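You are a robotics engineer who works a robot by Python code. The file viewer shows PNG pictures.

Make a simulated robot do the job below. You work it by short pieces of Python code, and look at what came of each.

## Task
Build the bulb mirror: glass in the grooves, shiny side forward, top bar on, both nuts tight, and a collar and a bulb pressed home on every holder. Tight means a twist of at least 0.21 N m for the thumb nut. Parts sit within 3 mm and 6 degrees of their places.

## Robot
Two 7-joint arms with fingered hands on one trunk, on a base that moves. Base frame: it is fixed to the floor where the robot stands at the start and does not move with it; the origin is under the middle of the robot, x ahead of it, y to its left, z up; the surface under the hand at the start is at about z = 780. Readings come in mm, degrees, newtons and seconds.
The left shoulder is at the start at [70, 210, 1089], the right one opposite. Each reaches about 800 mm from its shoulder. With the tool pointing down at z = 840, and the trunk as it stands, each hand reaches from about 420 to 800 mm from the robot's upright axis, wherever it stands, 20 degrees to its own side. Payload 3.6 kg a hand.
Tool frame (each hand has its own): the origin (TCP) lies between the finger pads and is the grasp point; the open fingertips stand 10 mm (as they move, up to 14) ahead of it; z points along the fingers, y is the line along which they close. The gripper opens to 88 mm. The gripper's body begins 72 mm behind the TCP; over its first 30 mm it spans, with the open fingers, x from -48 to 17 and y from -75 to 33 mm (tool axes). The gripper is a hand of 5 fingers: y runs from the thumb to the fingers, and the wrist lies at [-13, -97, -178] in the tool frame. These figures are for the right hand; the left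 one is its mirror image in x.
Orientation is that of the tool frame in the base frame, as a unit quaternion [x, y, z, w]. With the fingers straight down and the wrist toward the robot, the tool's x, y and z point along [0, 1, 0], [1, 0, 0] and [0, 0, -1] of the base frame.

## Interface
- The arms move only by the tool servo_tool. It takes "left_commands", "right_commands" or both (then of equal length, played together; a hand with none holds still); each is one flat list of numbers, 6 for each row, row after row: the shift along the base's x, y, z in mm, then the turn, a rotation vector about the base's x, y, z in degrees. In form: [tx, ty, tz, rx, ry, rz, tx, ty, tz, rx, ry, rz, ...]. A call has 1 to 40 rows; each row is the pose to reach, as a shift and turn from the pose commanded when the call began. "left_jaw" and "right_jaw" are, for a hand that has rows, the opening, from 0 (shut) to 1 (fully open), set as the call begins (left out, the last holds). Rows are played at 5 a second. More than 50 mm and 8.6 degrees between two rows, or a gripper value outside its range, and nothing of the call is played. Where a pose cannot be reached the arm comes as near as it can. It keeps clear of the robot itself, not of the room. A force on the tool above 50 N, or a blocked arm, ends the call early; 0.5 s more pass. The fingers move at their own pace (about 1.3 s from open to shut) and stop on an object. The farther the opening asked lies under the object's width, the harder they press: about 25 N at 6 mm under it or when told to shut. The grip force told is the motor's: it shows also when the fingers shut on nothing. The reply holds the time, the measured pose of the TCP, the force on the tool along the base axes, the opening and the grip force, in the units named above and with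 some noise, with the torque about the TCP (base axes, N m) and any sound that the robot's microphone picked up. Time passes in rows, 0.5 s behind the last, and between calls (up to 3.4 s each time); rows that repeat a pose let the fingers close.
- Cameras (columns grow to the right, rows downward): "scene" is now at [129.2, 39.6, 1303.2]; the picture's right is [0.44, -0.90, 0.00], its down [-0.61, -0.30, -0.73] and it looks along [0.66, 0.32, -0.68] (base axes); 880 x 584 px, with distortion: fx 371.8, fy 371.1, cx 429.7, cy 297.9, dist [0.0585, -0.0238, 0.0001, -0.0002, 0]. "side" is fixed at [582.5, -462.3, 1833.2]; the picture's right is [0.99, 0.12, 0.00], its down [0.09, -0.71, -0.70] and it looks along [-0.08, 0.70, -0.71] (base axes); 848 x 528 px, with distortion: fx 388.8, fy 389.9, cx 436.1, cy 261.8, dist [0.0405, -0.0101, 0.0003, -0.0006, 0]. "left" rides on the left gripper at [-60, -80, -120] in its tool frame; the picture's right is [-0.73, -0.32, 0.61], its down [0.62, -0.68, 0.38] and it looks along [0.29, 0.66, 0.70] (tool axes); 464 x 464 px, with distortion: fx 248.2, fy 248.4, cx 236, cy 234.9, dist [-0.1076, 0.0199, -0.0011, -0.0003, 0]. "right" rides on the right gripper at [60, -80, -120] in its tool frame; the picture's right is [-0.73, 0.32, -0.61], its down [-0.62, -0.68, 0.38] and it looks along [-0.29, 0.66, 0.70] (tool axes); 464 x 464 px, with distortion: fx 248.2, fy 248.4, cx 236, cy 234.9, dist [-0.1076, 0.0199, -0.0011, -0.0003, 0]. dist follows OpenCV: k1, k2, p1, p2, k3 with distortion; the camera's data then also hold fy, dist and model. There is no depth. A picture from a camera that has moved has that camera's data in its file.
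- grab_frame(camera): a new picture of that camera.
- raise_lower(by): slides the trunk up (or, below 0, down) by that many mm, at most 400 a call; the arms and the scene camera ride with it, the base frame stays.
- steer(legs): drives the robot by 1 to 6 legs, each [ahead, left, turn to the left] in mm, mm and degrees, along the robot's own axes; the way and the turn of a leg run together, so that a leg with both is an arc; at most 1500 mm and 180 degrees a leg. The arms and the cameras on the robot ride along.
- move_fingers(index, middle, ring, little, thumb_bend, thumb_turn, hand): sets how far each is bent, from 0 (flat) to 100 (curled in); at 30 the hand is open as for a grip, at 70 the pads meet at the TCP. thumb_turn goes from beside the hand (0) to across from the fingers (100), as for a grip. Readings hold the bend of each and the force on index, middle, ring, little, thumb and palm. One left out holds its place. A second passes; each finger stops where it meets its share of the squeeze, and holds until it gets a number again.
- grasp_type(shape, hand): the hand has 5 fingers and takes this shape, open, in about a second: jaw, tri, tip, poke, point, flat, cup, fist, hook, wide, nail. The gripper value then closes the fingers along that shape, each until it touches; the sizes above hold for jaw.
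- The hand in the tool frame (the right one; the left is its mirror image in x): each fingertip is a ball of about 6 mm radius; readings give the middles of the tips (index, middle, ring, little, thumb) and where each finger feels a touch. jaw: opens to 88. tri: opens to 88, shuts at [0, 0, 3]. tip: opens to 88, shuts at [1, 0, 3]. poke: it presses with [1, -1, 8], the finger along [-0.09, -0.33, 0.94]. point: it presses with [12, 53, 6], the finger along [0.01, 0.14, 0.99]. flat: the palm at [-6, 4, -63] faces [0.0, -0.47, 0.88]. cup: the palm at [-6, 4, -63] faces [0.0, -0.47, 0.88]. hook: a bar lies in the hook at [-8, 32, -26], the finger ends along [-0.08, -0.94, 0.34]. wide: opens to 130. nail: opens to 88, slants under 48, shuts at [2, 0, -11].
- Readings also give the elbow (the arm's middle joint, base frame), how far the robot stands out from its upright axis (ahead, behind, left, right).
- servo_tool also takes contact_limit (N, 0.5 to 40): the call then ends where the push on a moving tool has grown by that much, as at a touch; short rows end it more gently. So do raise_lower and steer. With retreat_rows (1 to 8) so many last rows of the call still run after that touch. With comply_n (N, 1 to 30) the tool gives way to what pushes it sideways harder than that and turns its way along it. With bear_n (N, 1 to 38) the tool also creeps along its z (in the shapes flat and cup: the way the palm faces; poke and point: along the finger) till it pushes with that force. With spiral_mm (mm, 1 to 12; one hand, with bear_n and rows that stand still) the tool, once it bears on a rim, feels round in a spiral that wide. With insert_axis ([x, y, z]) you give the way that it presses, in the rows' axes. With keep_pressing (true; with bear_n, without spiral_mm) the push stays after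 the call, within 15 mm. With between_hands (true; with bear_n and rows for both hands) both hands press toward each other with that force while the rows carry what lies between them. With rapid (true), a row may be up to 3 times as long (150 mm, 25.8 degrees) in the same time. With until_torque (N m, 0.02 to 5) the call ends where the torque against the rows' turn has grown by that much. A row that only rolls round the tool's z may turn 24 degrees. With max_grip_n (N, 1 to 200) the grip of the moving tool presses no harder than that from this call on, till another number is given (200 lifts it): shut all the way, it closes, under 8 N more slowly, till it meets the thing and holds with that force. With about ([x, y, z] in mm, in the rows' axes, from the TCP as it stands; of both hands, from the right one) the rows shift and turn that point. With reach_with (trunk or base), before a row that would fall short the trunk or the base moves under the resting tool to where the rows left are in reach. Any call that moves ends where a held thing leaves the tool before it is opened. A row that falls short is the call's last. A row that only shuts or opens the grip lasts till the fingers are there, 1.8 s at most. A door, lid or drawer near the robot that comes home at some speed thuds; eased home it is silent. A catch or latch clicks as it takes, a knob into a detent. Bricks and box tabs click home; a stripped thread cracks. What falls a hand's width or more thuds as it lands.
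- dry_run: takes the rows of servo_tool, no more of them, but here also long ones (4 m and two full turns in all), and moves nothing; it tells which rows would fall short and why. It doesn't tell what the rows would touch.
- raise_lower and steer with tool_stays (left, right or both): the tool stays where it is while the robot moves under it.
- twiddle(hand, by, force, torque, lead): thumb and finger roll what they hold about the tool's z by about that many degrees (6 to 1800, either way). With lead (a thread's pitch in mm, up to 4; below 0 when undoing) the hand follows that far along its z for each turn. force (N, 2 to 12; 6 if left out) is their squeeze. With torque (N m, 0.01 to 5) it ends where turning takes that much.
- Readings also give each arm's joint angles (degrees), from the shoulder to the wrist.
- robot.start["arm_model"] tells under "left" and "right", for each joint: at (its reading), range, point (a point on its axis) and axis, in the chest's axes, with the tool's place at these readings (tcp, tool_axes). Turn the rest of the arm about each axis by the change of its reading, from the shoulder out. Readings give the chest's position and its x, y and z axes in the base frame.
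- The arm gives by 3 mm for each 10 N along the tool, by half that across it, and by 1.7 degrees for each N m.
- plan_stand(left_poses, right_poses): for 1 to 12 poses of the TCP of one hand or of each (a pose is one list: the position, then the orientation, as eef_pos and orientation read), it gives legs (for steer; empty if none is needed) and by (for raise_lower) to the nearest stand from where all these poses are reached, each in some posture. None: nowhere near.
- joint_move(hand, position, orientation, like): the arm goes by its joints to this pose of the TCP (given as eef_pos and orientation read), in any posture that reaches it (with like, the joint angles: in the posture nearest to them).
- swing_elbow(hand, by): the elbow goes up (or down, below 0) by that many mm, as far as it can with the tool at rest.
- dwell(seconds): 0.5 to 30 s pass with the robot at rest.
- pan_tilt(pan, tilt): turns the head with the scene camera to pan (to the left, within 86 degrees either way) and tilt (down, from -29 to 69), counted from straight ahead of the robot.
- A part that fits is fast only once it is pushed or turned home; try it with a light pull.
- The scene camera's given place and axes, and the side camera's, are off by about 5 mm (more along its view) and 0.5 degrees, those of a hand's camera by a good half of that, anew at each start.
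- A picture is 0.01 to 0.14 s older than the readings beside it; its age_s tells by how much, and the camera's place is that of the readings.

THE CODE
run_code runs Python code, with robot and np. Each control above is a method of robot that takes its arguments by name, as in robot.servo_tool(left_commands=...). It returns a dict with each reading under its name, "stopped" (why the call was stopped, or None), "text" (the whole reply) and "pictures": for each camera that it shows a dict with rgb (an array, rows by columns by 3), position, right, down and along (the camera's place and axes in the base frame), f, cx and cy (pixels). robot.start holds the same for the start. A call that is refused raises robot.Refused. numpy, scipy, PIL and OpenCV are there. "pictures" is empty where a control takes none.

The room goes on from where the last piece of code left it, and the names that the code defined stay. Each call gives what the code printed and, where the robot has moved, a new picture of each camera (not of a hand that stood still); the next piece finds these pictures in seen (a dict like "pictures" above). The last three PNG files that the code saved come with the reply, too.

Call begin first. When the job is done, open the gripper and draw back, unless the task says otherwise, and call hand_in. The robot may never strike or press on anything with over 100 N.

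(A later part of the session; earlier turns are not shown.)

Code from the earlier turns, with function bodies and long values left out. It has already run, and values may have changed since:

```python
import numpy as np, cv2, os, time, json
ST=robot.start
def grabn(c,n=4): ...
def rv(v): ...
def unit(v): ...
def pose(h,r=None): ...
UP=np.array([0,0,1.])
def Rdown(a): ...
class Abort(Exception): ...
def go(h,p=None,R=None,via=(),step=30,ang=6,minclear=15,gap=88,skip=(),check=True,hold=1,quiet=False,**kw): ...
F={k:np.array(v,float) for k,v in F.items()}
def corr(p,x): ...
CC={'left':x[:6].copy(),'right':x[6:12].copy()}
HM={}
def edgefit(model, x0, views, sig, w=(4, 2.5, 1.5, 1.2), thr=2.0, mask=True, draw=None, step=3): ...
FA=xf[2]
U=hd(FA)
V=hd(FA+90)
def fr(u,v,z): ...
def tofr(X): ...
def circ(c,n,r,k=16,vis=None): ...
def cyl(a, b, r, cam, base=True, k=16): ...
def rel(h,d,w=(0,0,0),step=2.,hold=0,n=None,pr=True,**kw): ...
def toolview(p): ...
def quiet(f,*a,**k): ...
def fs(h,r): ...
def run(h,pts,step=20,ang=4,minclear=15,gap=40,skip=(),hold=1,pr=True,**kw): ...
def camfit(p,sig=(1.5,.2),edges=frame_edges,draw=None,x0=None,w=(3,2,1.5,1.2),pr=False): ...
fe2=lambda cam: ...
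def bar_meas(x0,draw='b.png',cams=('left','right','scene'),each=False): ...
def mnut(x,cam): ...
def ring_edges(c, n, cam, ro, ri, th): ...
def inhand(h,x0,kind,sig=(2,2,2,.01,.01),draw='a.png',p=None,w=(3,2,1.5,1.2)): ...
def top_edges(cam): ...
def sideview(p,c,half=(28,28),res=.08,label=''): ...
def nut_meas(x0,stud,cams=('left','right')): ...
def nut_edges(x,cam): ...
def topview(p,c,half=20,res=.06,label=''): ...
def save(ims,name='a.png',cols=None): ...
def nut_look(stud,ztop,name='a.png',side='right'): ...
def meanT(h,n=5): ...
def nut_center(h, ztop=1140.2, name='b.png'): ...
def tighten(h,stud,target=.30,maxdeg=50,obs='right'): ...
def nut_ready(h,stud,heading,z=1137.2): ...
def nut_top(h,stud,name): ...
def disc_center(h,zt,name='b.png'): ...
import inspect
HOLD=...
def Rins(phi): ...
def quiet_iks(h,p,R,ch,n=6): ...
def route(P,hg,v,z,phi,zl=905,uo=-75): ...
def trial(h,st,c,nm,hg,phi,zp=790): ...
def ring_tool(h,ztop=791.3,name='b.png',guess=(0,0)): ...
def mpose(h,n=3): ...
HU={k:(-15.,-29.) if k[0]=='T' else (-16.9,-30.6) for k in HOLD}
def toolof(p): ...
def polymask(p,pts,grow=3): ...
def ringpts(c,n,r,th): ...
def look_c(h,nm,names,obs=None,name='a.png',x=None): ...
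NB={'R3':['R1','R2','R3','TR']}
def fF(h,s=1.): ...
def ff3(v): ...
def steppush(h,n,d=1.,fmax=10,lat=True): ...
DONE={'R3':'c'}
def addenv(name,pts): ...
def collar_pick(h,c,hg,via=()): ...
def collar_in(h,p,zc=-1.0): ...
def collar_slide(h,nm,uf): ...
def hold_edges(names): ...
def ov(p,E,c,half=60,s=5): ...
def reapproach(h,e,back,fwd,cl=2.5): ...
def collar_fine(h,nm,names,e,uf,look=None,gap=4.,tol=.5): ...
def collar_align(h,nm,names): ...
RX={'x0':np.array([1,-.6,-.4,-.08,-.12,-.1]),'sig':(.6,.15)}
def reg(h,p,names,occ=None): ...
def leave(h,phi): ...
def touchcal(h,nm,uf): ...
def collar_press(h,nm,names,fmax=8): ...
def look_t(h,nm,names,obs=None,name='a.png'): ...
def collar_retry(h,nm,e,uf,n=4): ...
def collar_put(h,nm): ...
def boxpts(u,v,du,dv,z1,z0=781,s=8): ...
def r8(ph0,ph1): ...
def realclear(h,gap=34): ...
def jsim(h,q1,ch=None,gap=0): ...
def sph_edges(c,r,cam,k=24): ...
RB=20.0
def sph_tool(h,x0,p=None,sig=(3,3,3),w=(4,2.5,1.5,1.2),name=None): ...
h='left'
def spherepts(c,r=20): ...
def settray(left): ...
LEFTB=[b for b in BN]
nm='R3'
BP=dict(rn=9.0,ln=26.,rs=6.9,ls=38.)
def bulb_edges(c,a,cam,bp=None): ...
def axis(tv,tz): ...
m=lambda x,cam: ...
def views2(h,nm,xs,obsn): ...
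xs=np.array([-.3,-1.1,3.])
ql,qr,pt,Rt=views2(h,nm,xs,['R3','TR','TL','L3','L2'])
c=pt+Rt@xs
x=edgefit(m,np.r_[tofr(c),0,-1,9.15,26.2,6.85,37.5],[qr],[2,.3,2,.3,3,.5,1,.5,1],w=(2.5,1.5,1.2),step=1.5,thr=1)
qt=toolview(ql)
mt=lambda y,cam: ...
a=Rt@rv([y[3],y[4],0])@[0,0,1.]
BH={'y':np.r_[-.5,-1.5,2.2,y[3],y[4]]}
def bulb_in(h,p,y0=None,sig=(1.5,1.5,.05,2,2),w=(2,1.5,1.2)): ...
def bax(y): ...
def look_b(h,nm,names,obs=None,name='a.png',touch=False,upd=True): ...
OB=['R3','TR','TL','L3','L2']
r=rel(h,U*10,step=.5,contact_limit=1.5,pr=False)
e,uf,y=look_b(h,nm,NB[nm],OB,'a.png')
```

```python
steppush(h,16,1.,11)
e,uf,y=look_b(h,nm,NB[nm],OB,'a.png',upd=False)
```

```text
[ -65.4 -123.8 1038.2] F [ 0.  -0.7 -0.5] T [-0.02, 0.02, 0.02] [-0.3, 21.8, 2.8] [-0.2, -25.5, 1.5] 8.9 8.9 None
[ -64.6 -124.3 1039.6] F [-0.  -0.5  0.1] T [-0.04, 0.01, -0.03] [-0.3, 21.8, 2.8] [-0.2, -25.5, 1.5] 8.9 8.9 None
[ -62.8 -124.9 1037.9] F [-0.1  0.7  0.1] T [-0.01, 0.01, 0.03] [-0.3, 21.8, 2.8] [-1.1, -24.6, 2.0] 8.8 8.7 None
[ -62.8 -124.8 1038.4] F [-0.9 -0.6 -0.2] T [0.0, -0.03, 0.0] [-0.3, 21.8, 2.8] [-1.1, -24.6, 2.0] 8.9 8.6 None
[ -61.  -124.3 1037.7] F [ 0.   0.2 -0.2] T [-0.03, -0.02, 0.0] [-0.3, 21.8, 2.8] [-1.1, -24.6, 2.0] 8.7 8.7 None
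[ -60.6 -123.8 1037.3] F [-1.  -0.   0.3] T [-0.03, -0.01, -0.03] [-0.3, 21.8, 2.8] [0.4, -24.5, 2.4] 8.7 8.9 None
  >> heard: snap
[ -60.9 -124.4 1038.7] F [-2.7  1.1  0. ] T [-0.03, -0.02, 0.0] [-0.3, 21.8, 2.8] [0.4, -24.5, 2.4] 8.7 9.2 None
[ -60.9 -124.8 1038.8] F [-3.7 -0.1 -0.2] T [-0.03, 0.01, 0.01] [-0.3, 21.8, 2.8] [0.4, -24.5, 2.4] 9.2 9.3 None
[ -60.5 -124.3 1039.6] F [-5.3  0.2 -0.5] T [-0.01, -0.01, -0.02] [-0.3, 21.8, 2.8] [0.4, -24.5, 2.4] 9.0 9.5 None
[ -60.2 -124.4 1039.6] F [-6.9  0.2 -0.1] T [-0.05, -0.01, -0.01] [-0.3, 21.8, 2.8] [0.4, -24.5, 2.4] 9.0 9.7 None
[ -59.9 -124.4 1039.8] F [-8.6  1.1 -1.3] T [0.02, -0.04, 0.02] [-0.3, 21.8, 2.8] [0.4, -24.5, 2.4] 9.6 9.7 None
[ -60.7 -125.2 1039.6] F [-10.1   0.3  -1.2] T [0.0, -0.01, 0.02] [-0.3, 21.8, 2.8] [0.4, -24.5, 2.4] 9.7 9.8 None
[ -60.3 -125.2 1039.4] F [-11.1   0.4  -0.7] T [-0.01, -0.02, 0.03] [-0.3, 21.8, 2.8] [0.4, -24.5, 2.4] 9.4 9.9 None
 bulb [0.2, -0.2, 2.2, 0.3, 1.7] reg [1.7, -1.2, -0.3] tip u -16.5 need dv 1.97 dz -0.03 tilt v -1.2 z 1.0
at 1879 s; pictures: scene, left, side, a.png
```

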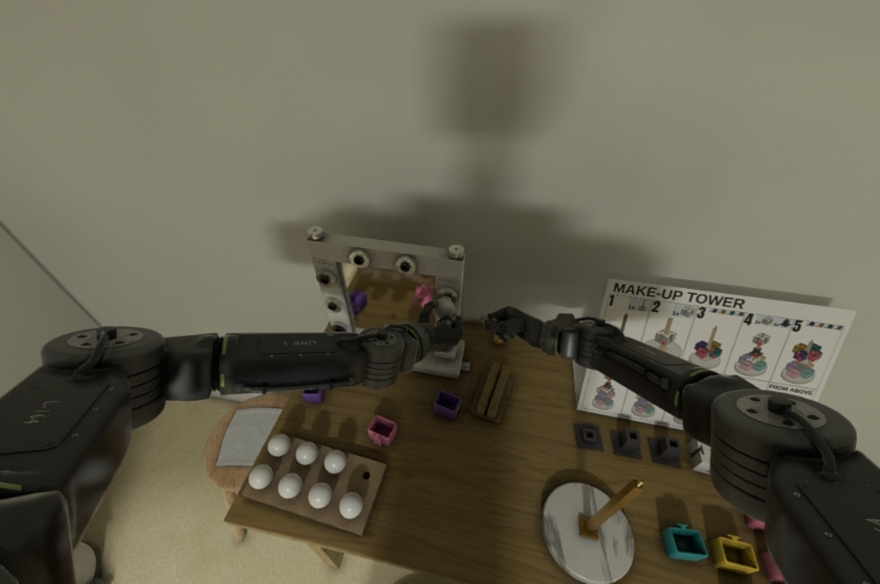

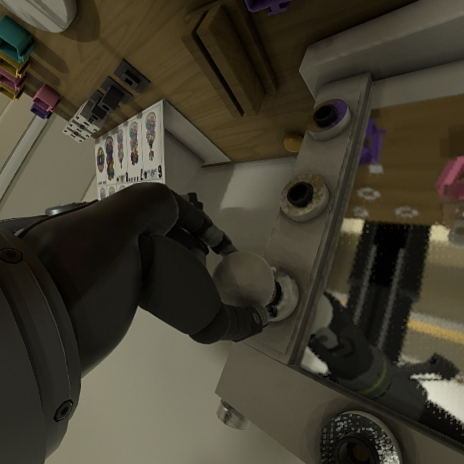

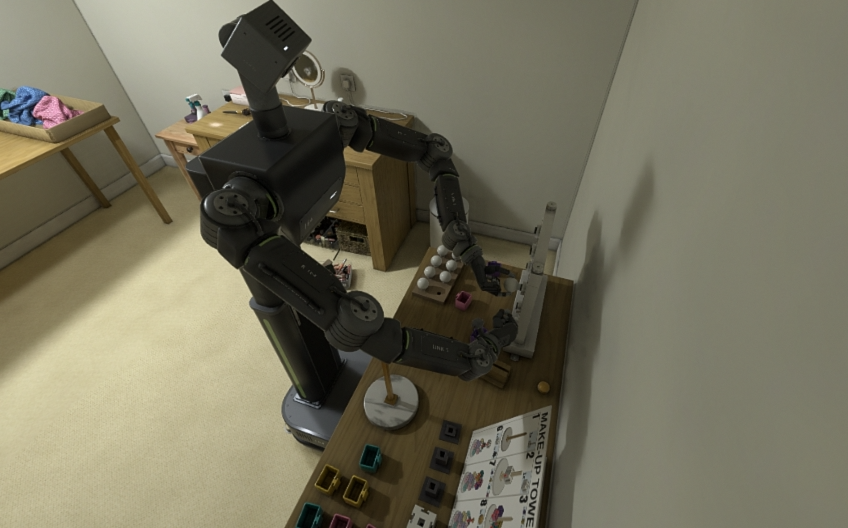

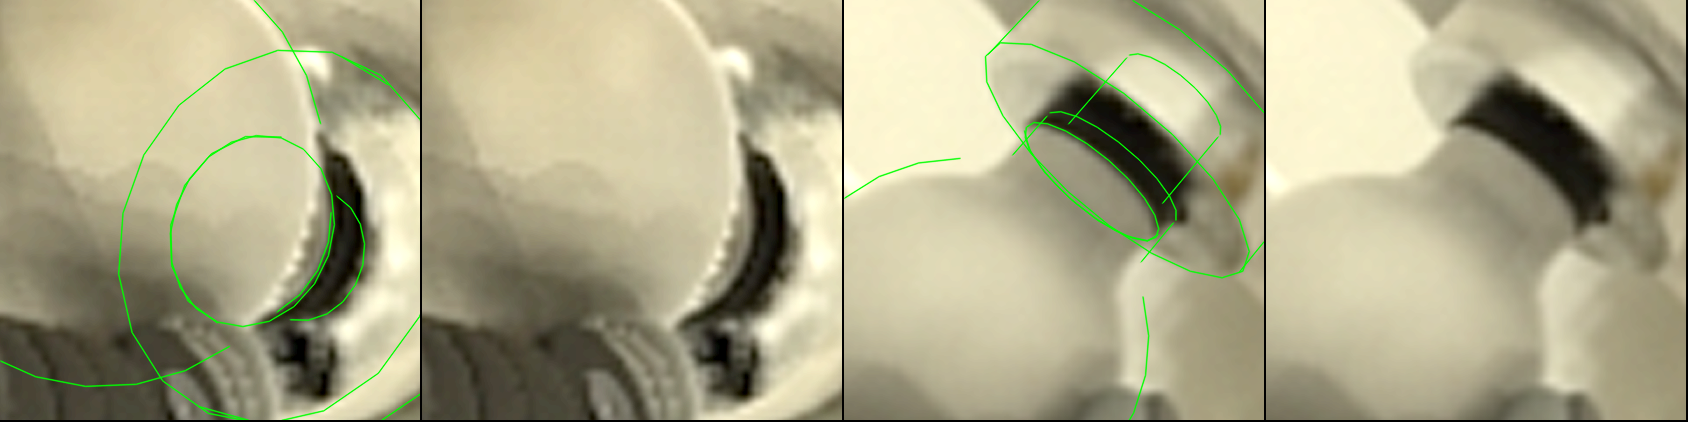

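```python
for i in range(14):
    r=rel(h,-U*1,n=1,hold=2,pr=False);f=ff3(r.get(h+'_mean force'))
    print(tofr(pose(h)[0]).round(1),'F',f,r['stopped'])
    if f[0]>1.3: break
r=rel(h,U*6,step=.6,contact_limit=5,pr=False);print(tofr(pose(h)[0]).round(1),fF(h))
rel(h,-U*1.2,n=1,hold=1,pr=False)
r=rel(h,[0,0,0],n=1,hold=4,left_jaw=.62,pr=False);fs(h,r)
r=rel(h,-U*45,step=4,hold=1,pr=False);print(r['stopped'])
DONE[nm]='b'
def hold_edges(names):
    def f(cam):
        E=[]
        for k in names:
            st=DONE.get(k);v,z=HOLD[k];a,b=HU[k]
            if st is None: E+=cyl(fr(a,v,z),fr(b,v,z),9.6,cam,k=14)
            elif st=='c':
                w=cam-fr(b,v,z);wp=w-U*(w@U)
                E+=circ(fr(b,v,z),-U,9.6,14,lambda d:d@wp<0)+cyl(fr(a,v,z-.8),fr(a-10,v,z-.8),19.1,cam,k=18)
            else:
                c=fr(b-BP['ln'],v,z);wn=unit(cam-c);ap=unit(U-wn*(U@wn))
                E+=[(A,B_,unit((A+B_)/2-c)@ap<.8) for A,B_,_ in sph_edges(c,RB,cam,24)]+cyl(fr(a,v,z-.8),fr(a-10,v,z-.8),19.1,cam,k=18)
        S=[fr(HU[k][1]-BP['ln'],*HOLD[k]) for k in DONE if DONE[k]=='b']
        def hid(X):
            d=unit(X-cam);L=np.linalg.norm(X-cam)
            for c in S:
                if np.linalg.norm(X-c)<RB+1: continue
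                for cc,r in ((c,RB+1.2),(c+U*20,10.5)):
                    t=(cc-cam)@d
                    if 0<t<L and np.linalg.norm(cam+d*t-cc)<r: return True
            return False
        return [(A,B_,v_ and not hid((A+B_)/2)) for A,B_,v_ in E]
    return f
def check(nm,cams=('left','right'),name='a.png',names=None):
    ims=[]
    for c in cams:
        ns=names or (NB[nm] if c=='left' else OB)
        q,xx=camfit(corr(grabn(c,3),CC[c]),(4,.3),edges=hold_edges(ns));cen=fr(-45,*HOLD[nm])
        ims+=[ov(q,hold_edges([nm])(q['position']),cen,50,4),ov(q,[],cen,50,4)]
    save(ims,name)
addenv('hold',spherepts(fr(HU[nm][1]-26,*HOLD[nm])));check(nm)
```

```text
[ -59.6 -125.6 1040. ] F [-9.3  1.   0.5] None
[ -59.9 -125.4 1040. ] F [-7.5  0.2  0.3] None
[ -60.1 -124.7 1038.4] F [-5.7 -0.1  0.2] None
[ -60.1 -124.6 1038.4] F [-4.9 -0.3 -0.2] None
[ -60.5 -124.5 1038.9] F [-4.2 -0.3 -1.3] None
[ -60.6 -124.8 1038.8] F [-3.1  0.2 -1.1] None
[ -59.2 -125.8 1039.3] F [-2.1 -0.1 -2.8] None
[ -59.7 -125.8 1039.1] F [ 0.6  0.2 -1.4] None
[ -61.2 -125.5 1039.8] F [ 1.2 -0.2 -1.3] None
[ -61.6 -125.6 1039.7] F [ 2.5  0.4 -1.2] None
[ -60.6 -124.1 1039. ] [-2.2  0.1 -0.8]
1892.4 tips [[-0.2, 32.7, 3.4], [6.9, -2.8, -39.6], [0.3, -35.0, 2.5]] ff [0.0, 0.0, 0.0, 0.1, 0.0, 0.1] gf 0.1 [44.0, 93.0, 95.0, 97.0, 45.0, 100.0] tip
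None
at 1895 s; pictures: scene, left, side, a.png
```

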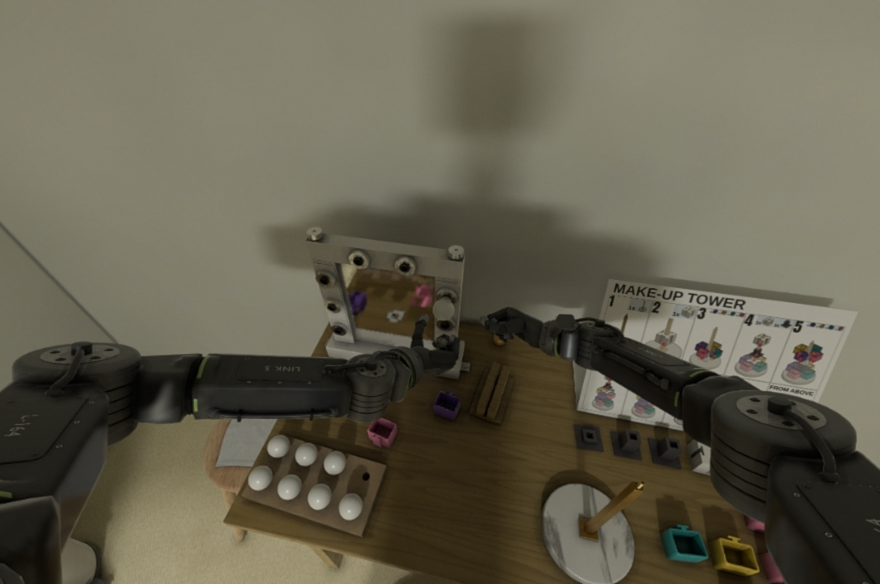

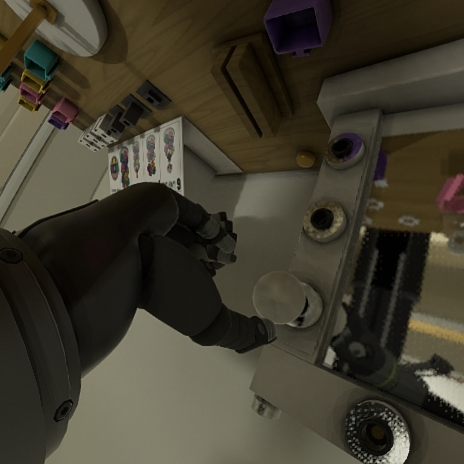

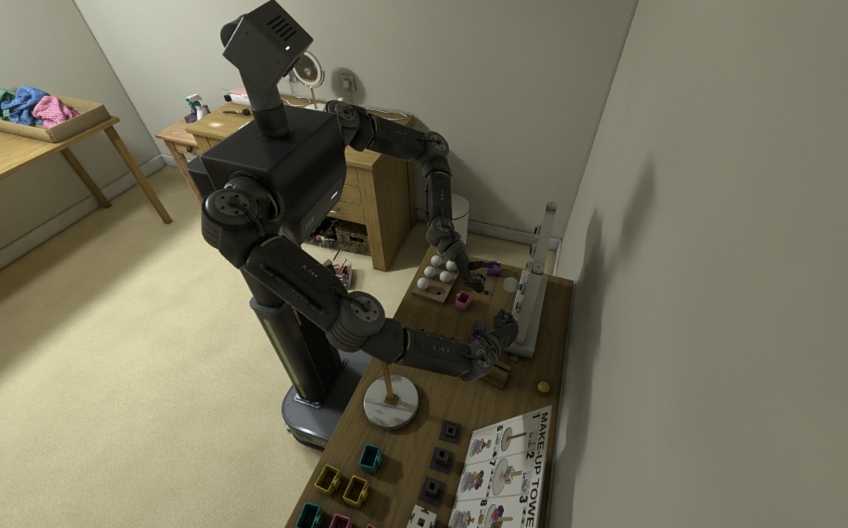

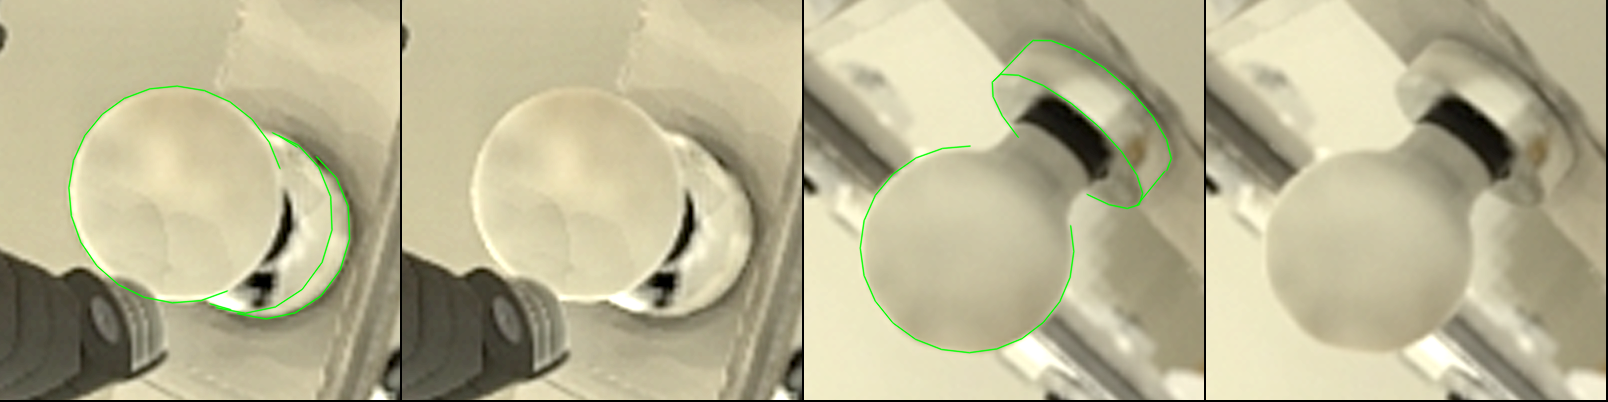

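```python
def bulb_pick(h,b,hg=-45,via=()):
    B=F[b];Rd=Rdown(FA+hg);tgt=np.array([0,-1.,2.8])
    run(h,list(via)+[(B+UP*95,Rd),(B+UP*38,Rd)],step=26,ang=5,gap=56,minclear=8,**{h+'_jaw':.62})
    p0,R0=pose(h);x=sph_tool(h,R0.T@(B-p0),sig=(3,3,1.5));print('  hover',x)
    if np.hypot(*x[:2])>6 or abs(x[2]-38)>5: sph_tool(h,x,name='a.png');raise Abort('bulb not sure')
    r=rel(h,R0@(x-tgt),step=5,hold=2,contact_limit=2,pr=False)
    if r['stopped']: raise Abort('touch on the way down')
    for i in range(2):
        x=sph_tool(h,tgt,sig=(3,3,1));print('  at',x)
        if np.linalg.norm(x-tgt)<.9: break
        if np.linalg.norm(x-tgt)>4: sph_tool(h,x,name='a.png');raise Abort('bulb off')
        rel(h,R0@(x-tgt)*.8,n=1,hold=2,pr=False)
    r=rel(h,[0,0,0],n=1,hold=8,max_grip_n=9,pr=False,**{h+'_jaw':0})
    r=rel(h,[0,0,30],step=2,hold=1,contact_limit=4,pr=False);fs(h,r)
    if r['stopped'] or not 30<r[h+'_finger_gap']<38: raise Abort('lift')
    LEFTB.remove(b);settray(LEFTB)
    t=np.array(r[h+'_fingertips']);m_=(t[0]+t[4])/2;p=grabn(h,4)
    y=bulb_in(h,p,np.r_[m_[0],m_[1],np.clip(x[2]-.5,1.5,3),0,0],sig=(1.5,1.5,.05,3,3),w=(3,2,1.5,1.2));BH['y']=y;BH['y0']=y.copy();print('  in hand',y.round(1))
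    qt=toolview(p);save([ov(qt,mt(y,qt['position']),y[:3]+[0,0,12],48,4),ov(qt,[],y[:3]+[0,0,12],48,4)],'c.png')
    return B
def bulb_carry(h,B,nm,hg=-45,phi=-50):
    v,z=HOLD[nm];Ri=Rins(phi)
    run(h,[(B*[1,1,0]+UP*925,Rdown(FA+hg)),(fr(-185,np.clip(v,-60,100),980 if z>930 else 945),Ri),(fr(-150,v,z),Ri),(fr(-120,v,z),Ri)],step=22,ang=4,gap=36);fs(h,ST)
def heard(r): return [l for l in r['text'].split('\n') if l.startswith('heard')]
def lookb(h,nm,name='b.png',obs=None,touch=False):
    y0=BH['y'].copy();e,uf,y=look_b(h,nm,NB[nm],obs,name,touch)
    BH['y']=np.r_[y0[:2]+(y[:2]-y0[:2])*(1 if touch else .3),y[2],y0[3:]+(y[3:]-y0[3:])*.5];return e,uf,y
def bulb_align(h,nm,obs=None):
    ue=HU[nm][1];e,uf,y=lookb(h,nm)
    if np.abs(e).max()>7 or np.abs(y[3:]).max()>7: raise Abort('far off')
    rel(h,U*(ue-15-uf)+V*e[0]+UP*e[1],step=6,hold=2,contact_limit=3,pr=False)
    e,uf,y=lookb(h,nm)
    for i in range(4):
        if np.linalg.norm(e)>4.5: raise Abort('far off')
        b=max(0,uf-(ue-10));reapproach(h,e*(1 if i==0 else .7),b,ue-3.5-uf+b,1.5)
        e,uf,y=lookb(h,nm,obs=obs)
        if np.linalg.norm(e)<.55: break
    return e,uf
def bulb_enter(h,nm,uf,obs=None,tries=4):
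    ue=HU[nm][1];u0=tofr(pose(h)[0])[0]-uf
    for i in range(tries):
        ut=tofr(pose(h)[0])[0]-u0
        r=rel(h,U*(ue+6-ut),step=.5,contact_limit=1.6,pr=False);ut=tofr(pose(h)[0])[0]-u0;f=ff3(r[h+'_contact_force']);print('  enter tip u %.1f'%ut,f,r['stopped'] is not None,heard(r))
        if ut>ue+3.2: return True
        if ut<ue-3.5: continue
        e,uf,y=lookb(h,nm,'a.png',obs,touch=True)
        if np.linalg.norm(e)>4 or np.abs(y[3:]).max()>8: return False
        u0=tofr(pose(h)[0])[0]-ue
        if np.linalg.norm(e)>.25: d=e/np.linalg.norm(e)*np.clip(np.linalg.norm(e),.6,1.6);rel(h,V*d[0]+UP*d[1]-U*.6,n=2,hold=1,pr=False)
    return False
def bulb_home(h,nm):
    H=[];uh=HU[nm][1]-26.2-2.3-1.3
    for i in range(3):
        r=rel(h,U*(uh+6-tofr(pose(h)[0])[0]),step=.6,hold=1,contact_limit=7,pr=False);H+=heard(r);f=ff3(r[h+'_contact_force']);print('  push',tofr(pose(h)[0]).round(1),f,r['stopped'] is not None,H)
        if H: break
        rel(h,(V*f[1]+UP*f[2])*.25,n=1,hold=1,pr=False)
    if not any('snap' in s for s in H): return False
    u1=tofr(pose(h)[0])[0]
    for i in range(12):
        r=rel(h,-U*1,n=1,hold=2,pr=False);f=ff3(r.get(h+'_mean force'));H+=heard(r)
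        if f[0]>1.3 or tofr(pose(h)[0])[0]<u1-3.5: break
    print('  pull',tofr(pose(h)[0]).round(1),f,H)
    if f[0]<=1.3: return False
    r=rel(h,U*6,step=.6,contact_limit=5,pr=False);rel(h,-U*1.,n=1,hold=1,pr=False)
    r=rel(h,[0,0,0],n=1,hold=4,pr=False,**{h+'_jaw':.62})
    r=rel(h,-U*45,step=4,hold=1,pr=False)
    if r['stopped']: print(r['stopped'])
    DONE[nm]='b';addenv('hold',spherepts(fr(HU[nm][1]-26,*HOLD[nm])));return True
def leaveb(h,phi=-50):
    a=tofr(pose(h)[0]);return [(fr(-140,a[1],max(a[2],895)),Rins(phi)),(fr(-185,np.clip(a[1],-60,100),980 if a[2]>930 else 945),Rins(phi))]
B=bulb_pick(h,'bb1',via=leaveb(h))
nm='TR';NB[nm]=['TR','TL','R1','R2','R3','L1','L2','L3'];bulb_carry(h,B,nm)
OB=['R3','TR','TL','L3','L2']
e,uf=bulb_align(h,nm,OB)
```

```text
sim err 0 margin 22 [('tray', 22), ('hold', 34), ('boxes', 61)] q [ 22.  66. -71. 104.  48. -19.   3.] elb [ 318.  734. 1220.]
  err 2.6
t=1903 stop=None
 L p=[500.8 463.7 861.2] y=[0.546, -0.838, -0.002] z=[-0.002, 0.001, -1.0] F=[0.4, 0.7, 0.4] T=[0.0, 0.01, 0.01] gap=56.2 gf=0.1 ff=[0.0, 0.0, 0.0, 0.1, 0.0, 0.0]
    q=[33, 67, -85, 104, 40, -16, 15] elb=[333, 735, 1232]
  hover [-1.1  1.7 37.2]
  at [ 0.3 -1.6  3.3]
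1911.1 tips [[0.2, 22.2, 3.2], [6.7, -2.5, -48.9], [0.9, -25.0, 1.5]] ff [8.4, 0.0, 0.0, 0.0, 8.4, 0.0] gf 8.8 [55.0, 100.0, 100.0, 100.0, 55.0, 100.0] tip
  in hand [ 1.1 -0.7  2.8 -0.9  1. ]
  sim err 0 margin 17 [('tray', 31), ('boxes', 67), ('hold', 72)] q [ 48.  61. -77. 121.  -3. -31. -52.] elb [ 380.  709. 1245.]
  err 2.1
t=1921 stop=None
 L p=[ 652.8  345.4 1103.2] y=[-0.156, -0.754, -0.638] z=[0.978, -0.209, 0.007] F=[0.0, 0.2, 0.4] T=[-0.01, 0.0, -0.01] gap=34.4 gf=8.8 ff=[8.8, 0.0, 0.0, 0.0, 8.7, 0.0]
    q=[58, 62, -90, 121, -10, -32, -40] elb=[394, 708, 1264]
1921.0 tips [[0.2, 22.2, 3.2], [6.7, -2.5, -48.9], [-0.6, -25.0, 2.1]] ff [8.8, 0.0, 0.0, 0.0, 8.7, 0.0] gf 8.8 [55.0, 100.0, 100.0, 100.0, 54.0, 100.0] tip
 bulb [0.6, -1.0, 2.8, -1.6, 0.8] reg [0.8, -0.9, 0.3] tip u -77.6 need dv 2.97 dz -0.85 tilt v -1.9 z 0.1
 bulb [0.8, -1.1, 2.8, -1.7, 0.4] reg [0.6, -1.1, -1.5] tip u -45.0 need dv -0.89 dz -0.11 tilt v -1.7 z -0.2
 bulb [0.6, -1.0, 2.8, -1.4, 0.7] reg [0.8, -0.7, -1.2] tip u -31.3 need dv -0.17 dz -0.29 tilt v -1.7 z 0.1
at 1925 s; pictures: scene, left, side, c.png, b.png
```

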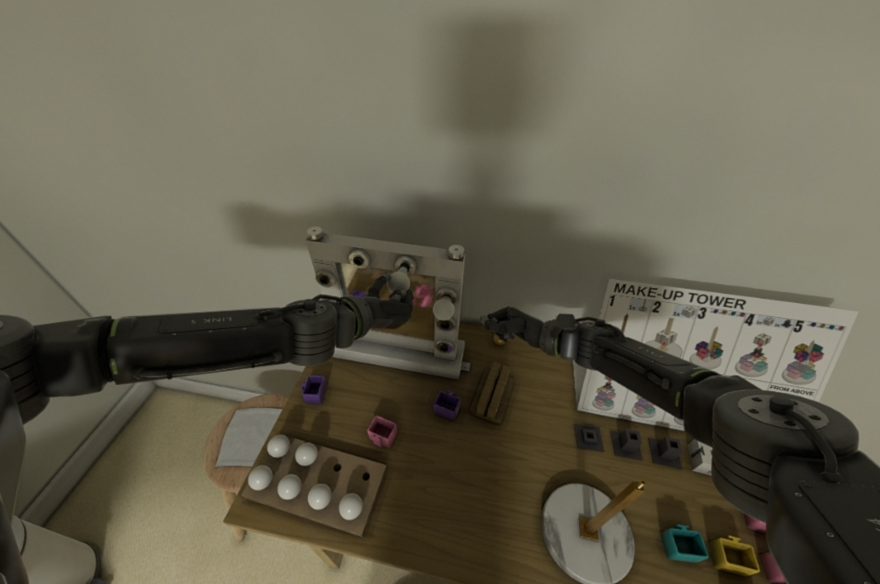

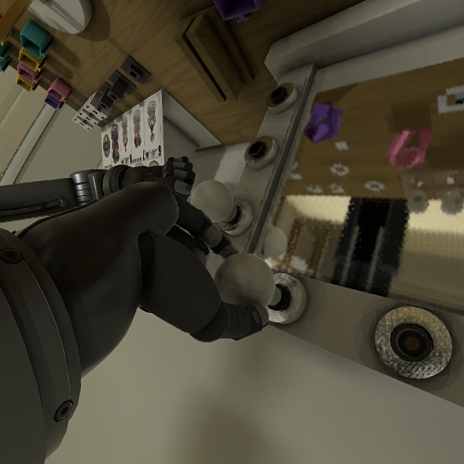

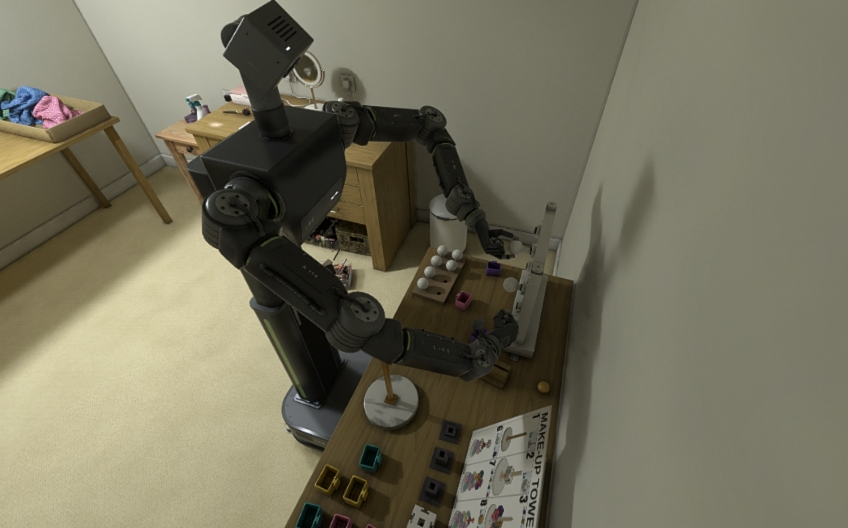

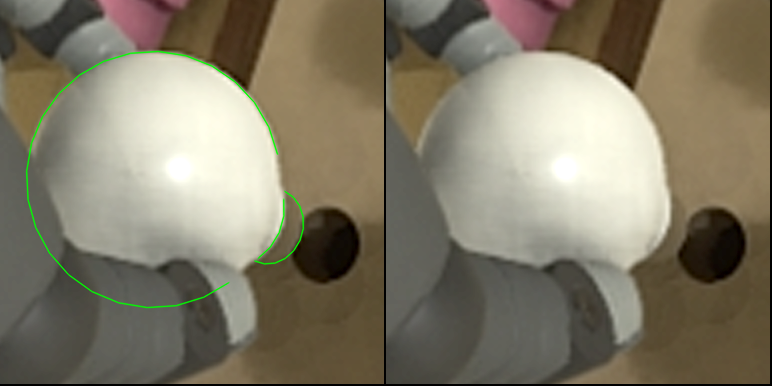

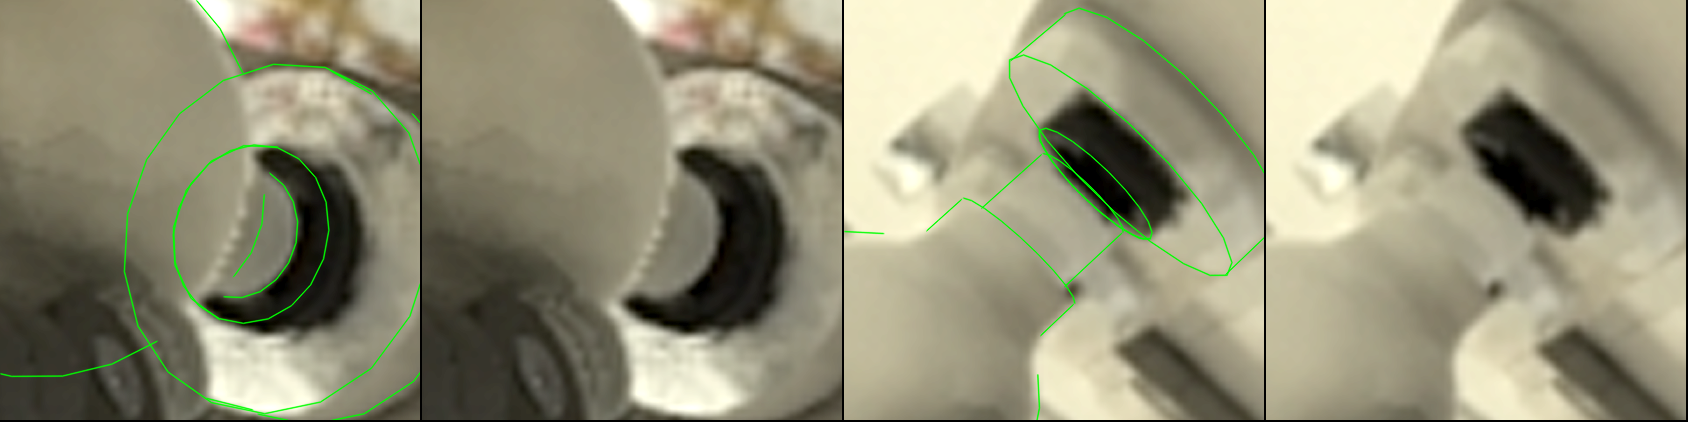

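```python
HOLD['TR']=(-44.8,1104.3);HOLD['TL']=(45.4,1104.2)
ok=bulb_enter(h,nm,uf,OB);print(ok)
if ok: ok=bulb_home(h,nm);print(ok)
if ok: check(nm,name='c.png')
```

```text
enter tip u -23.6 [-0.2  1.1  0. ] False []
True
  >> heard: snap
  push [ -58.1  -43.8 1102.2] [-3.3  0.3 -0.3] True ['heard: snap']
  pull [ -60.1  -43.  1101.4] [ 3.  -0.6  0.7] ['heard: snap']
True
at 1944 s; pictures: scene, left, side, c.png
```

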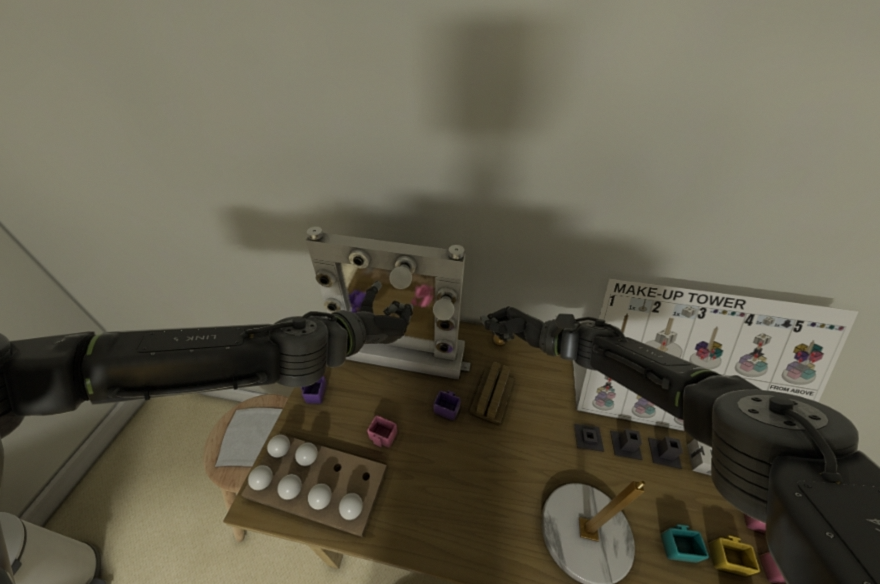

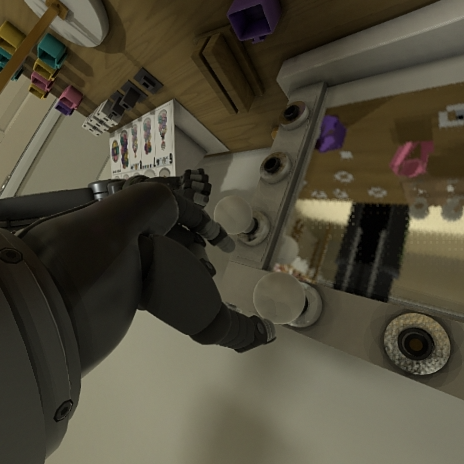

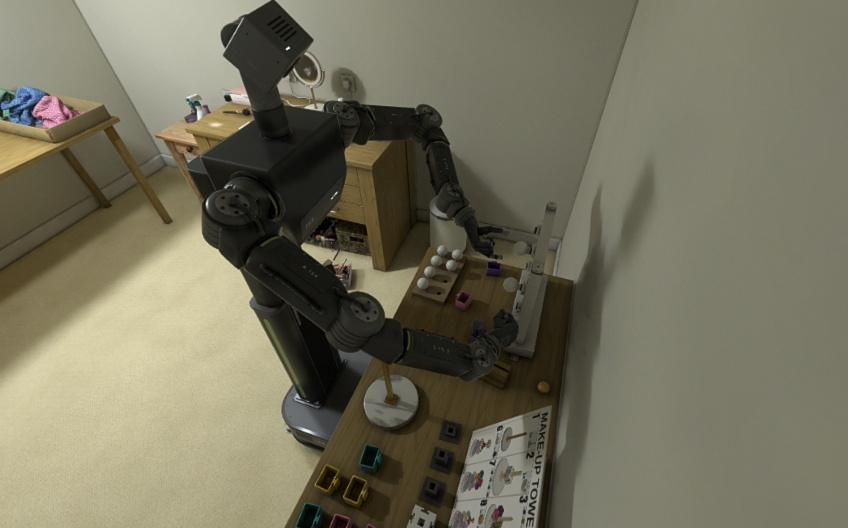

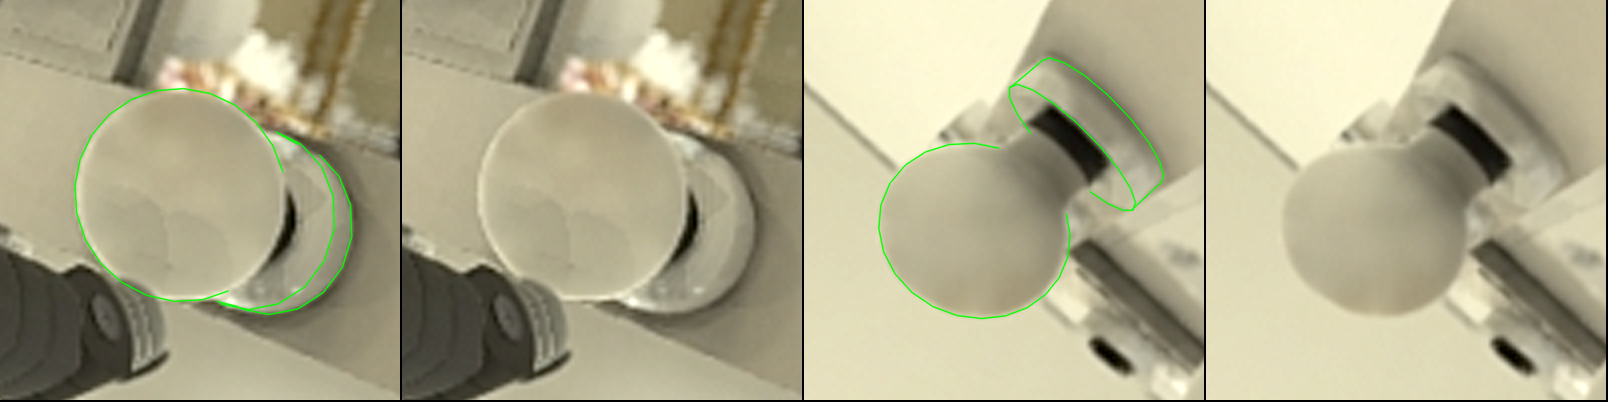

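```python
p0,R0=pose('right');run('right',[(fr(-90,-260,1080),R0),(fr(-100,-400,1170),R0)],gap=0,pr=False);realclear('right',0)
def bulb_job(b,nm,names):
    NB[nm]=names;B=bulb_pick(h,b,via=leaveb(h));bulb_carry(h,B,nm)
    e,uf=bulb_align(h,nm)
    ok=bulb_enter(h,nm,uf);print('entered',ok)
    if ok: ok=bulb_home(h,nm);print('home',ok)
    if ok: check(nm,('left',),name='c.png')
    return ok
bulb_job('bf0','R1',['R1','R2','R3'])
```

```text
right elbow [-394. -658. 1332.] [('poster', 172), ('wall', 184), ('pole', 217)]
  sim err 0 margin 15 [('tray', 22), ('hold', 35), ('table', 74)] q [  6.  63. -62. 116.  19. -27.  25.] elb [ 282.  734. 1197.]
  err 0.9
t=1957 stop=None
 L p=[428.3 420.8 863.5] y=[0.547, -0.837, 0.001] z=[-0.001, -0.002, -1.0] F=[0.0, 0.0, -0.2] T=[0.0, 0.01, 0.0] gap=59.4 gf=0.0 ff=[0.0, 0.1, 0.0, 0.0, 0.0, 0.1]
    q=[15, 65, -73, 116, 13, -26, 34] elb=[297, 736, 1206]
  hover [-0.5 -0.  38.6]
  at [-0.9 -0.6  4.4]
  at [-0.7 -0.8  3. ]
1966.4 tips [[-0.5, 25.3, 3.2], [6.9, -2.2, -49.7], [-0.1, -22.5, 2.2]] ff [8.4, 0.0, 0.1, 0.0, 8.5, 0.1] gf 9.2 [52.0, 100.0, 100.0, 100.0, 56.0, 100.0] tip
  in hand [-0.4  4.3  2.5  7.6  1.6]
  sim err 0 margin 15 [('boxes', 26), ('tray', 33), ('table', 64)] q [ 23.  29. -68.  78. -59. -18. -21.] elb [ 341.  583. 1100.]
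  err 1.2
t=1976 stop=None
 L p=[636.3 268.6 882.2] y=[-0.158, -0.75, -0.642] z=[0.979, -0.204, -0.002] F=[0.2, -0.2, 0.0] T=[-0.02, -0.01, 0.0] gap=34.4 gf=9.0 ff=[8.4, 0.1, 0.1, 0.0, 8.2, 0.0]
    q=[32, 32, -83, 79, -58, -26, -10] elb=[373, 590, 1121]
1976.3 tips [[0.0, 24.9, 3.0], [6.9, -2.2, -49.7], [1.0, -22.8, 1.8]] ff [8.4, 0.1, 0.1, 0.0, 8.2, 0.0] gf 9.0 [52.0, 100.0, 100.0, 100.0, 56.0, 100.0] tip
 bulb [-0.8, 3.9, 2.5, 5.6, 1.8] reg [1.1, -0.7, 0.8] tip u -77.4 need dv 0.73 dz -1.37 tilt v 3.2 z 5.0
 bulb [-0.5, 4.3, 2.5, 6.5, 1.1] reg [0.1, -1.8, 0.3] tip u -45.7 need dv -0.23 dz 1.39 tilt v 4.1 z 5.1
 bulb [-0.6, 4.3, 2.5, 6.4, 1.2] reg [2.0, -0.2, -0.7] tip u -33.7 need dv 0.03 dz -1.05 tilt v 4.3 z 4.9
 bulb [-0.6, 4.3, 2.5, 6.4, 1.1] reg [0.6, -1.5, 0.1] tip u -34.1 need dv -0.36 dz -0.15 tilt v 4.1 z 4.9
  enter tip u -24.8 [-1.   0.8 -1.2] False []
entered True
  >> heard: snap
  push [ -56.4 -125.4  880. ] [-1.4  1.2  3.4] True ['heard: snap']
  pull [ -57.2 -124.4  878.8] [ 1.9 -0.2  3.7] ['heard: snap']
home True
at 2002 s; pictures: scene, right, left, side, b.png, c.png
```

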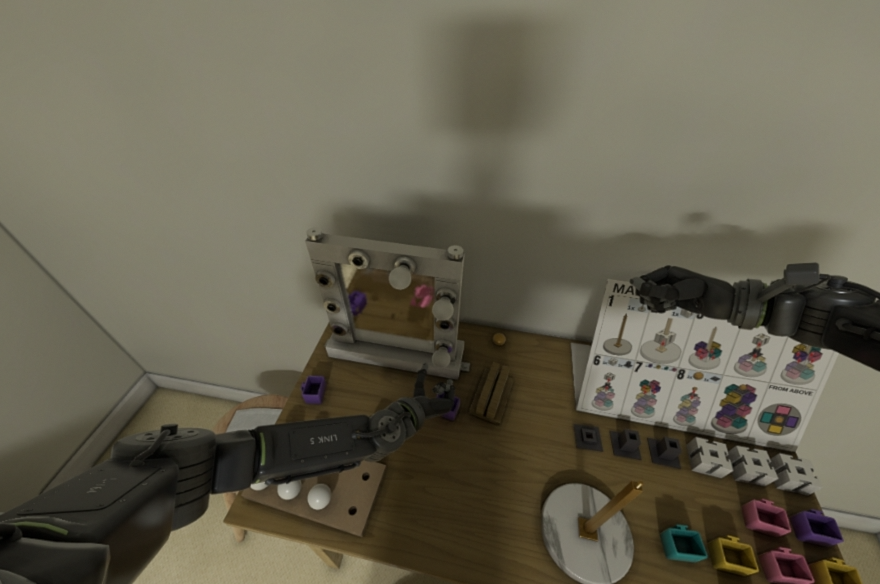

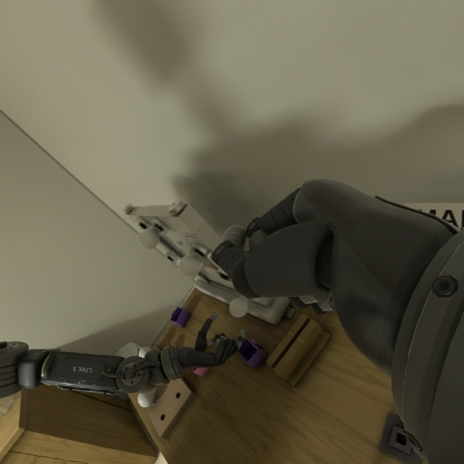

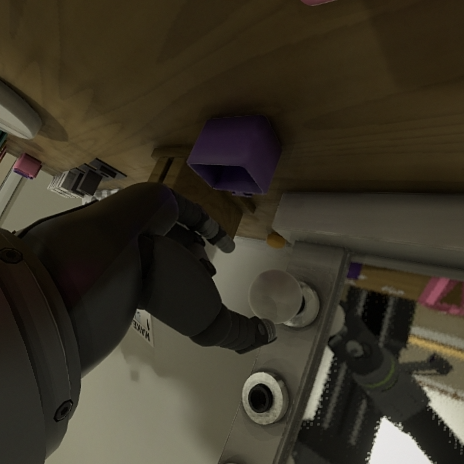

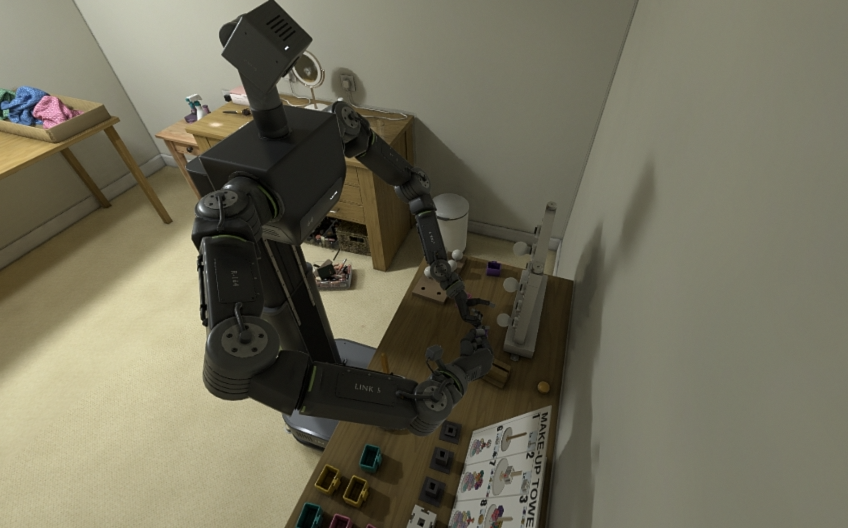

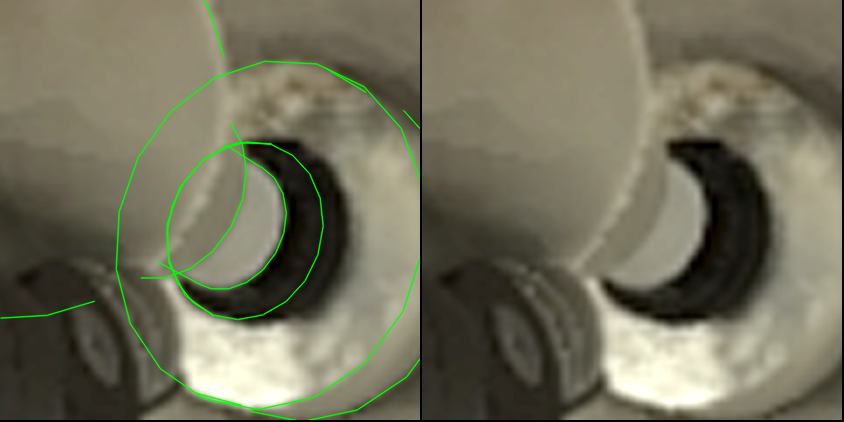

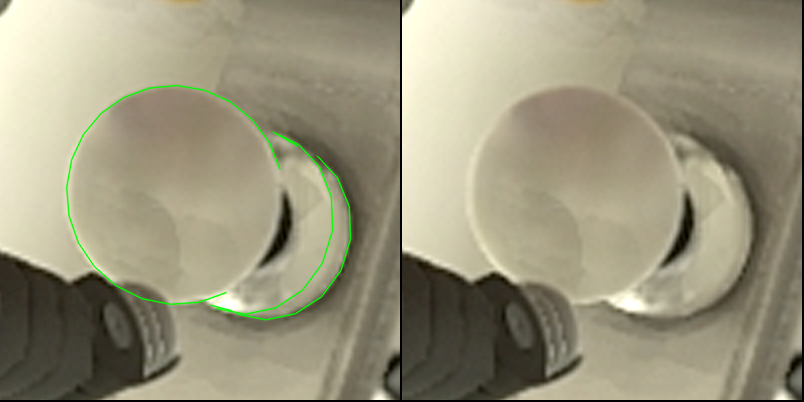

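```python
def untilt(h,y):
    p0,R0=pose(h);a=R0@bax(y);ang=np.degrees(np.arccos(np.clip(a@U,-1,1)))
    if ang<3: return False
    Q=rv(unit(np.cross(a,U))*ang*.85);tip=p0+R0@(y[:3]+bax(y)*38);go(h,tip+Q@(p0-tip),Q@R0,ang=2,gap=36,quiet=True,hold=2);print('  untilt %.1f'%ang);return True
src=inspect.getsource(bulb_align).replace("    if np.abs(e).max()>7 or np.abs(y[3:]).max()>7: raise Abort('far off')","    if np.abs(e).max()>7 or np.abs(y[3:]).max()>9: raise Abort('far off')\n    if untilt(h,y): e,uf,y=lookb(h,nm)")
exec(src)
bulb_job('bb2','R2',['R1','R2','R3'])
```

```text
sim err 0 margin 26 [('boxes', 20), ('tray', 22), ('hold', 31)] q [ 32.  71. -82.  97.  86. -11. -32.] elb [ 323.  743. 1251.]
  err 1.0
t=2010 stop=None
 L p=[518.4 520.3 861.9] y=[0.545, -0.839, -0.002] z=[-0.002, 0.001, -1.0] F=[-0.7, -0.1, 0.2] T=[0.01, 0.0, 0.01] gap=53.5 gf=0.1 ff=[0.0, 0.0, 0.0, 0.0, 0.0, 0.0]
    q=[47, 71, -102, 98, 83, -6, -25] elb=[341, 741, 1265]
  hover [ 0.1 -0.2 37.3]
  at [ 0.4 -0.4  2.9]
2018.8 tips [[-1.1, 22.2, 3.2], [6.2, -2.0, -48.6], [-0.9, -25.6, 2.6]] ff [8.6, 0.0, 0.0, 0.0, 8.5, 0.1] gf 9.4 [55.0, 100.0, 100.0, 100.0, 54.0, 100.0] tip
  in hand [-0.4 -0.9  2.4 -0.7 -0.1]
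  sim err 0 margin 23 [('tray', 29), ('hold', 61), ('table', 72)] q [ 32.  38. -75.  97. -32. -28. -39.] elb [ 371.  620. 1142.]
  err 3.3
t=2029 stop=None
 L p=[636.  265.7 960.7] y=[-0.158, -0.749, -0.644] z=[0.978, -0.206, -0.0] F=[0.7, 0.5, -0.1] T=[-0.01, -0.01, 0.01] gap=35.1 gf=9.1 ff=[8.7, 0.0, 0.1, 0.0, 8.5, 0.0]
    q=[43, 40, -91, 97, -36, -34, -25] elb=[406, 621, 1170]
2028.8 tips [[-1.1, 22.2, 3.2], [6.2, -2.0, -48.6], [-0.9, -25.6, 2.6]] ff [8.7, 0.0, 0.1, 0.0, 8.5, 0.0] gf 9.1 [55.0, 100.0, 100.0, 100.0, 53.0, 100.0] tip
 bulb [-0.5, -1.2, 2.4, -1.1, -0.1] reg [0.4, -1.3, -1.0] tip u -77.0 need dv 2.04 dz -2.03 tilt v -0.8 z -0.8
 bulb [0.2, -1.5, 2.4, -2.0, 0.7] reg [0.8, -1.4, 0.3] tip u -45.8 need dv 0.07 dz -1.23 tilt v -2.1 z -0.6
 bulb [-0.6, -1.5, 2.4, -1.9, 0.0] reg [0.6, -0.6, -1.1] tip u -34.1 need dv -1.70 dz 0.61 tilt v -1.5 z -1.2
 bulb [-0.7, -1.6, 2.4, -2.2, 0.1] reg [0.8, -0.8, -0.9] tip u -33.7 need dv 0.49 dz 1.13 tilt v -1.7 z -1.3
 bulb [-0.3, -1.6, 2.4, -1.9, 0.3] reg [1.0, -1.3, -0.1] tip u -33.7 need dv -0.17 dz 0.03 tilt v -1.5 z -0.9
  enter tip u -25.0 [ 0.4  0.5 -1. ] False []
entered True
  >> heard: snap
  push [ -62.  -124.8  959.1] [-4.1  1.3 -1.3] True ['heard: snap']
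  pull [ -61.9 -124.5  959.4] [ 2.8 -0.3 -3.9] ['heard: snap']
home True
at 2058 s; pictures: scene, left, side, b.png, c.png
```

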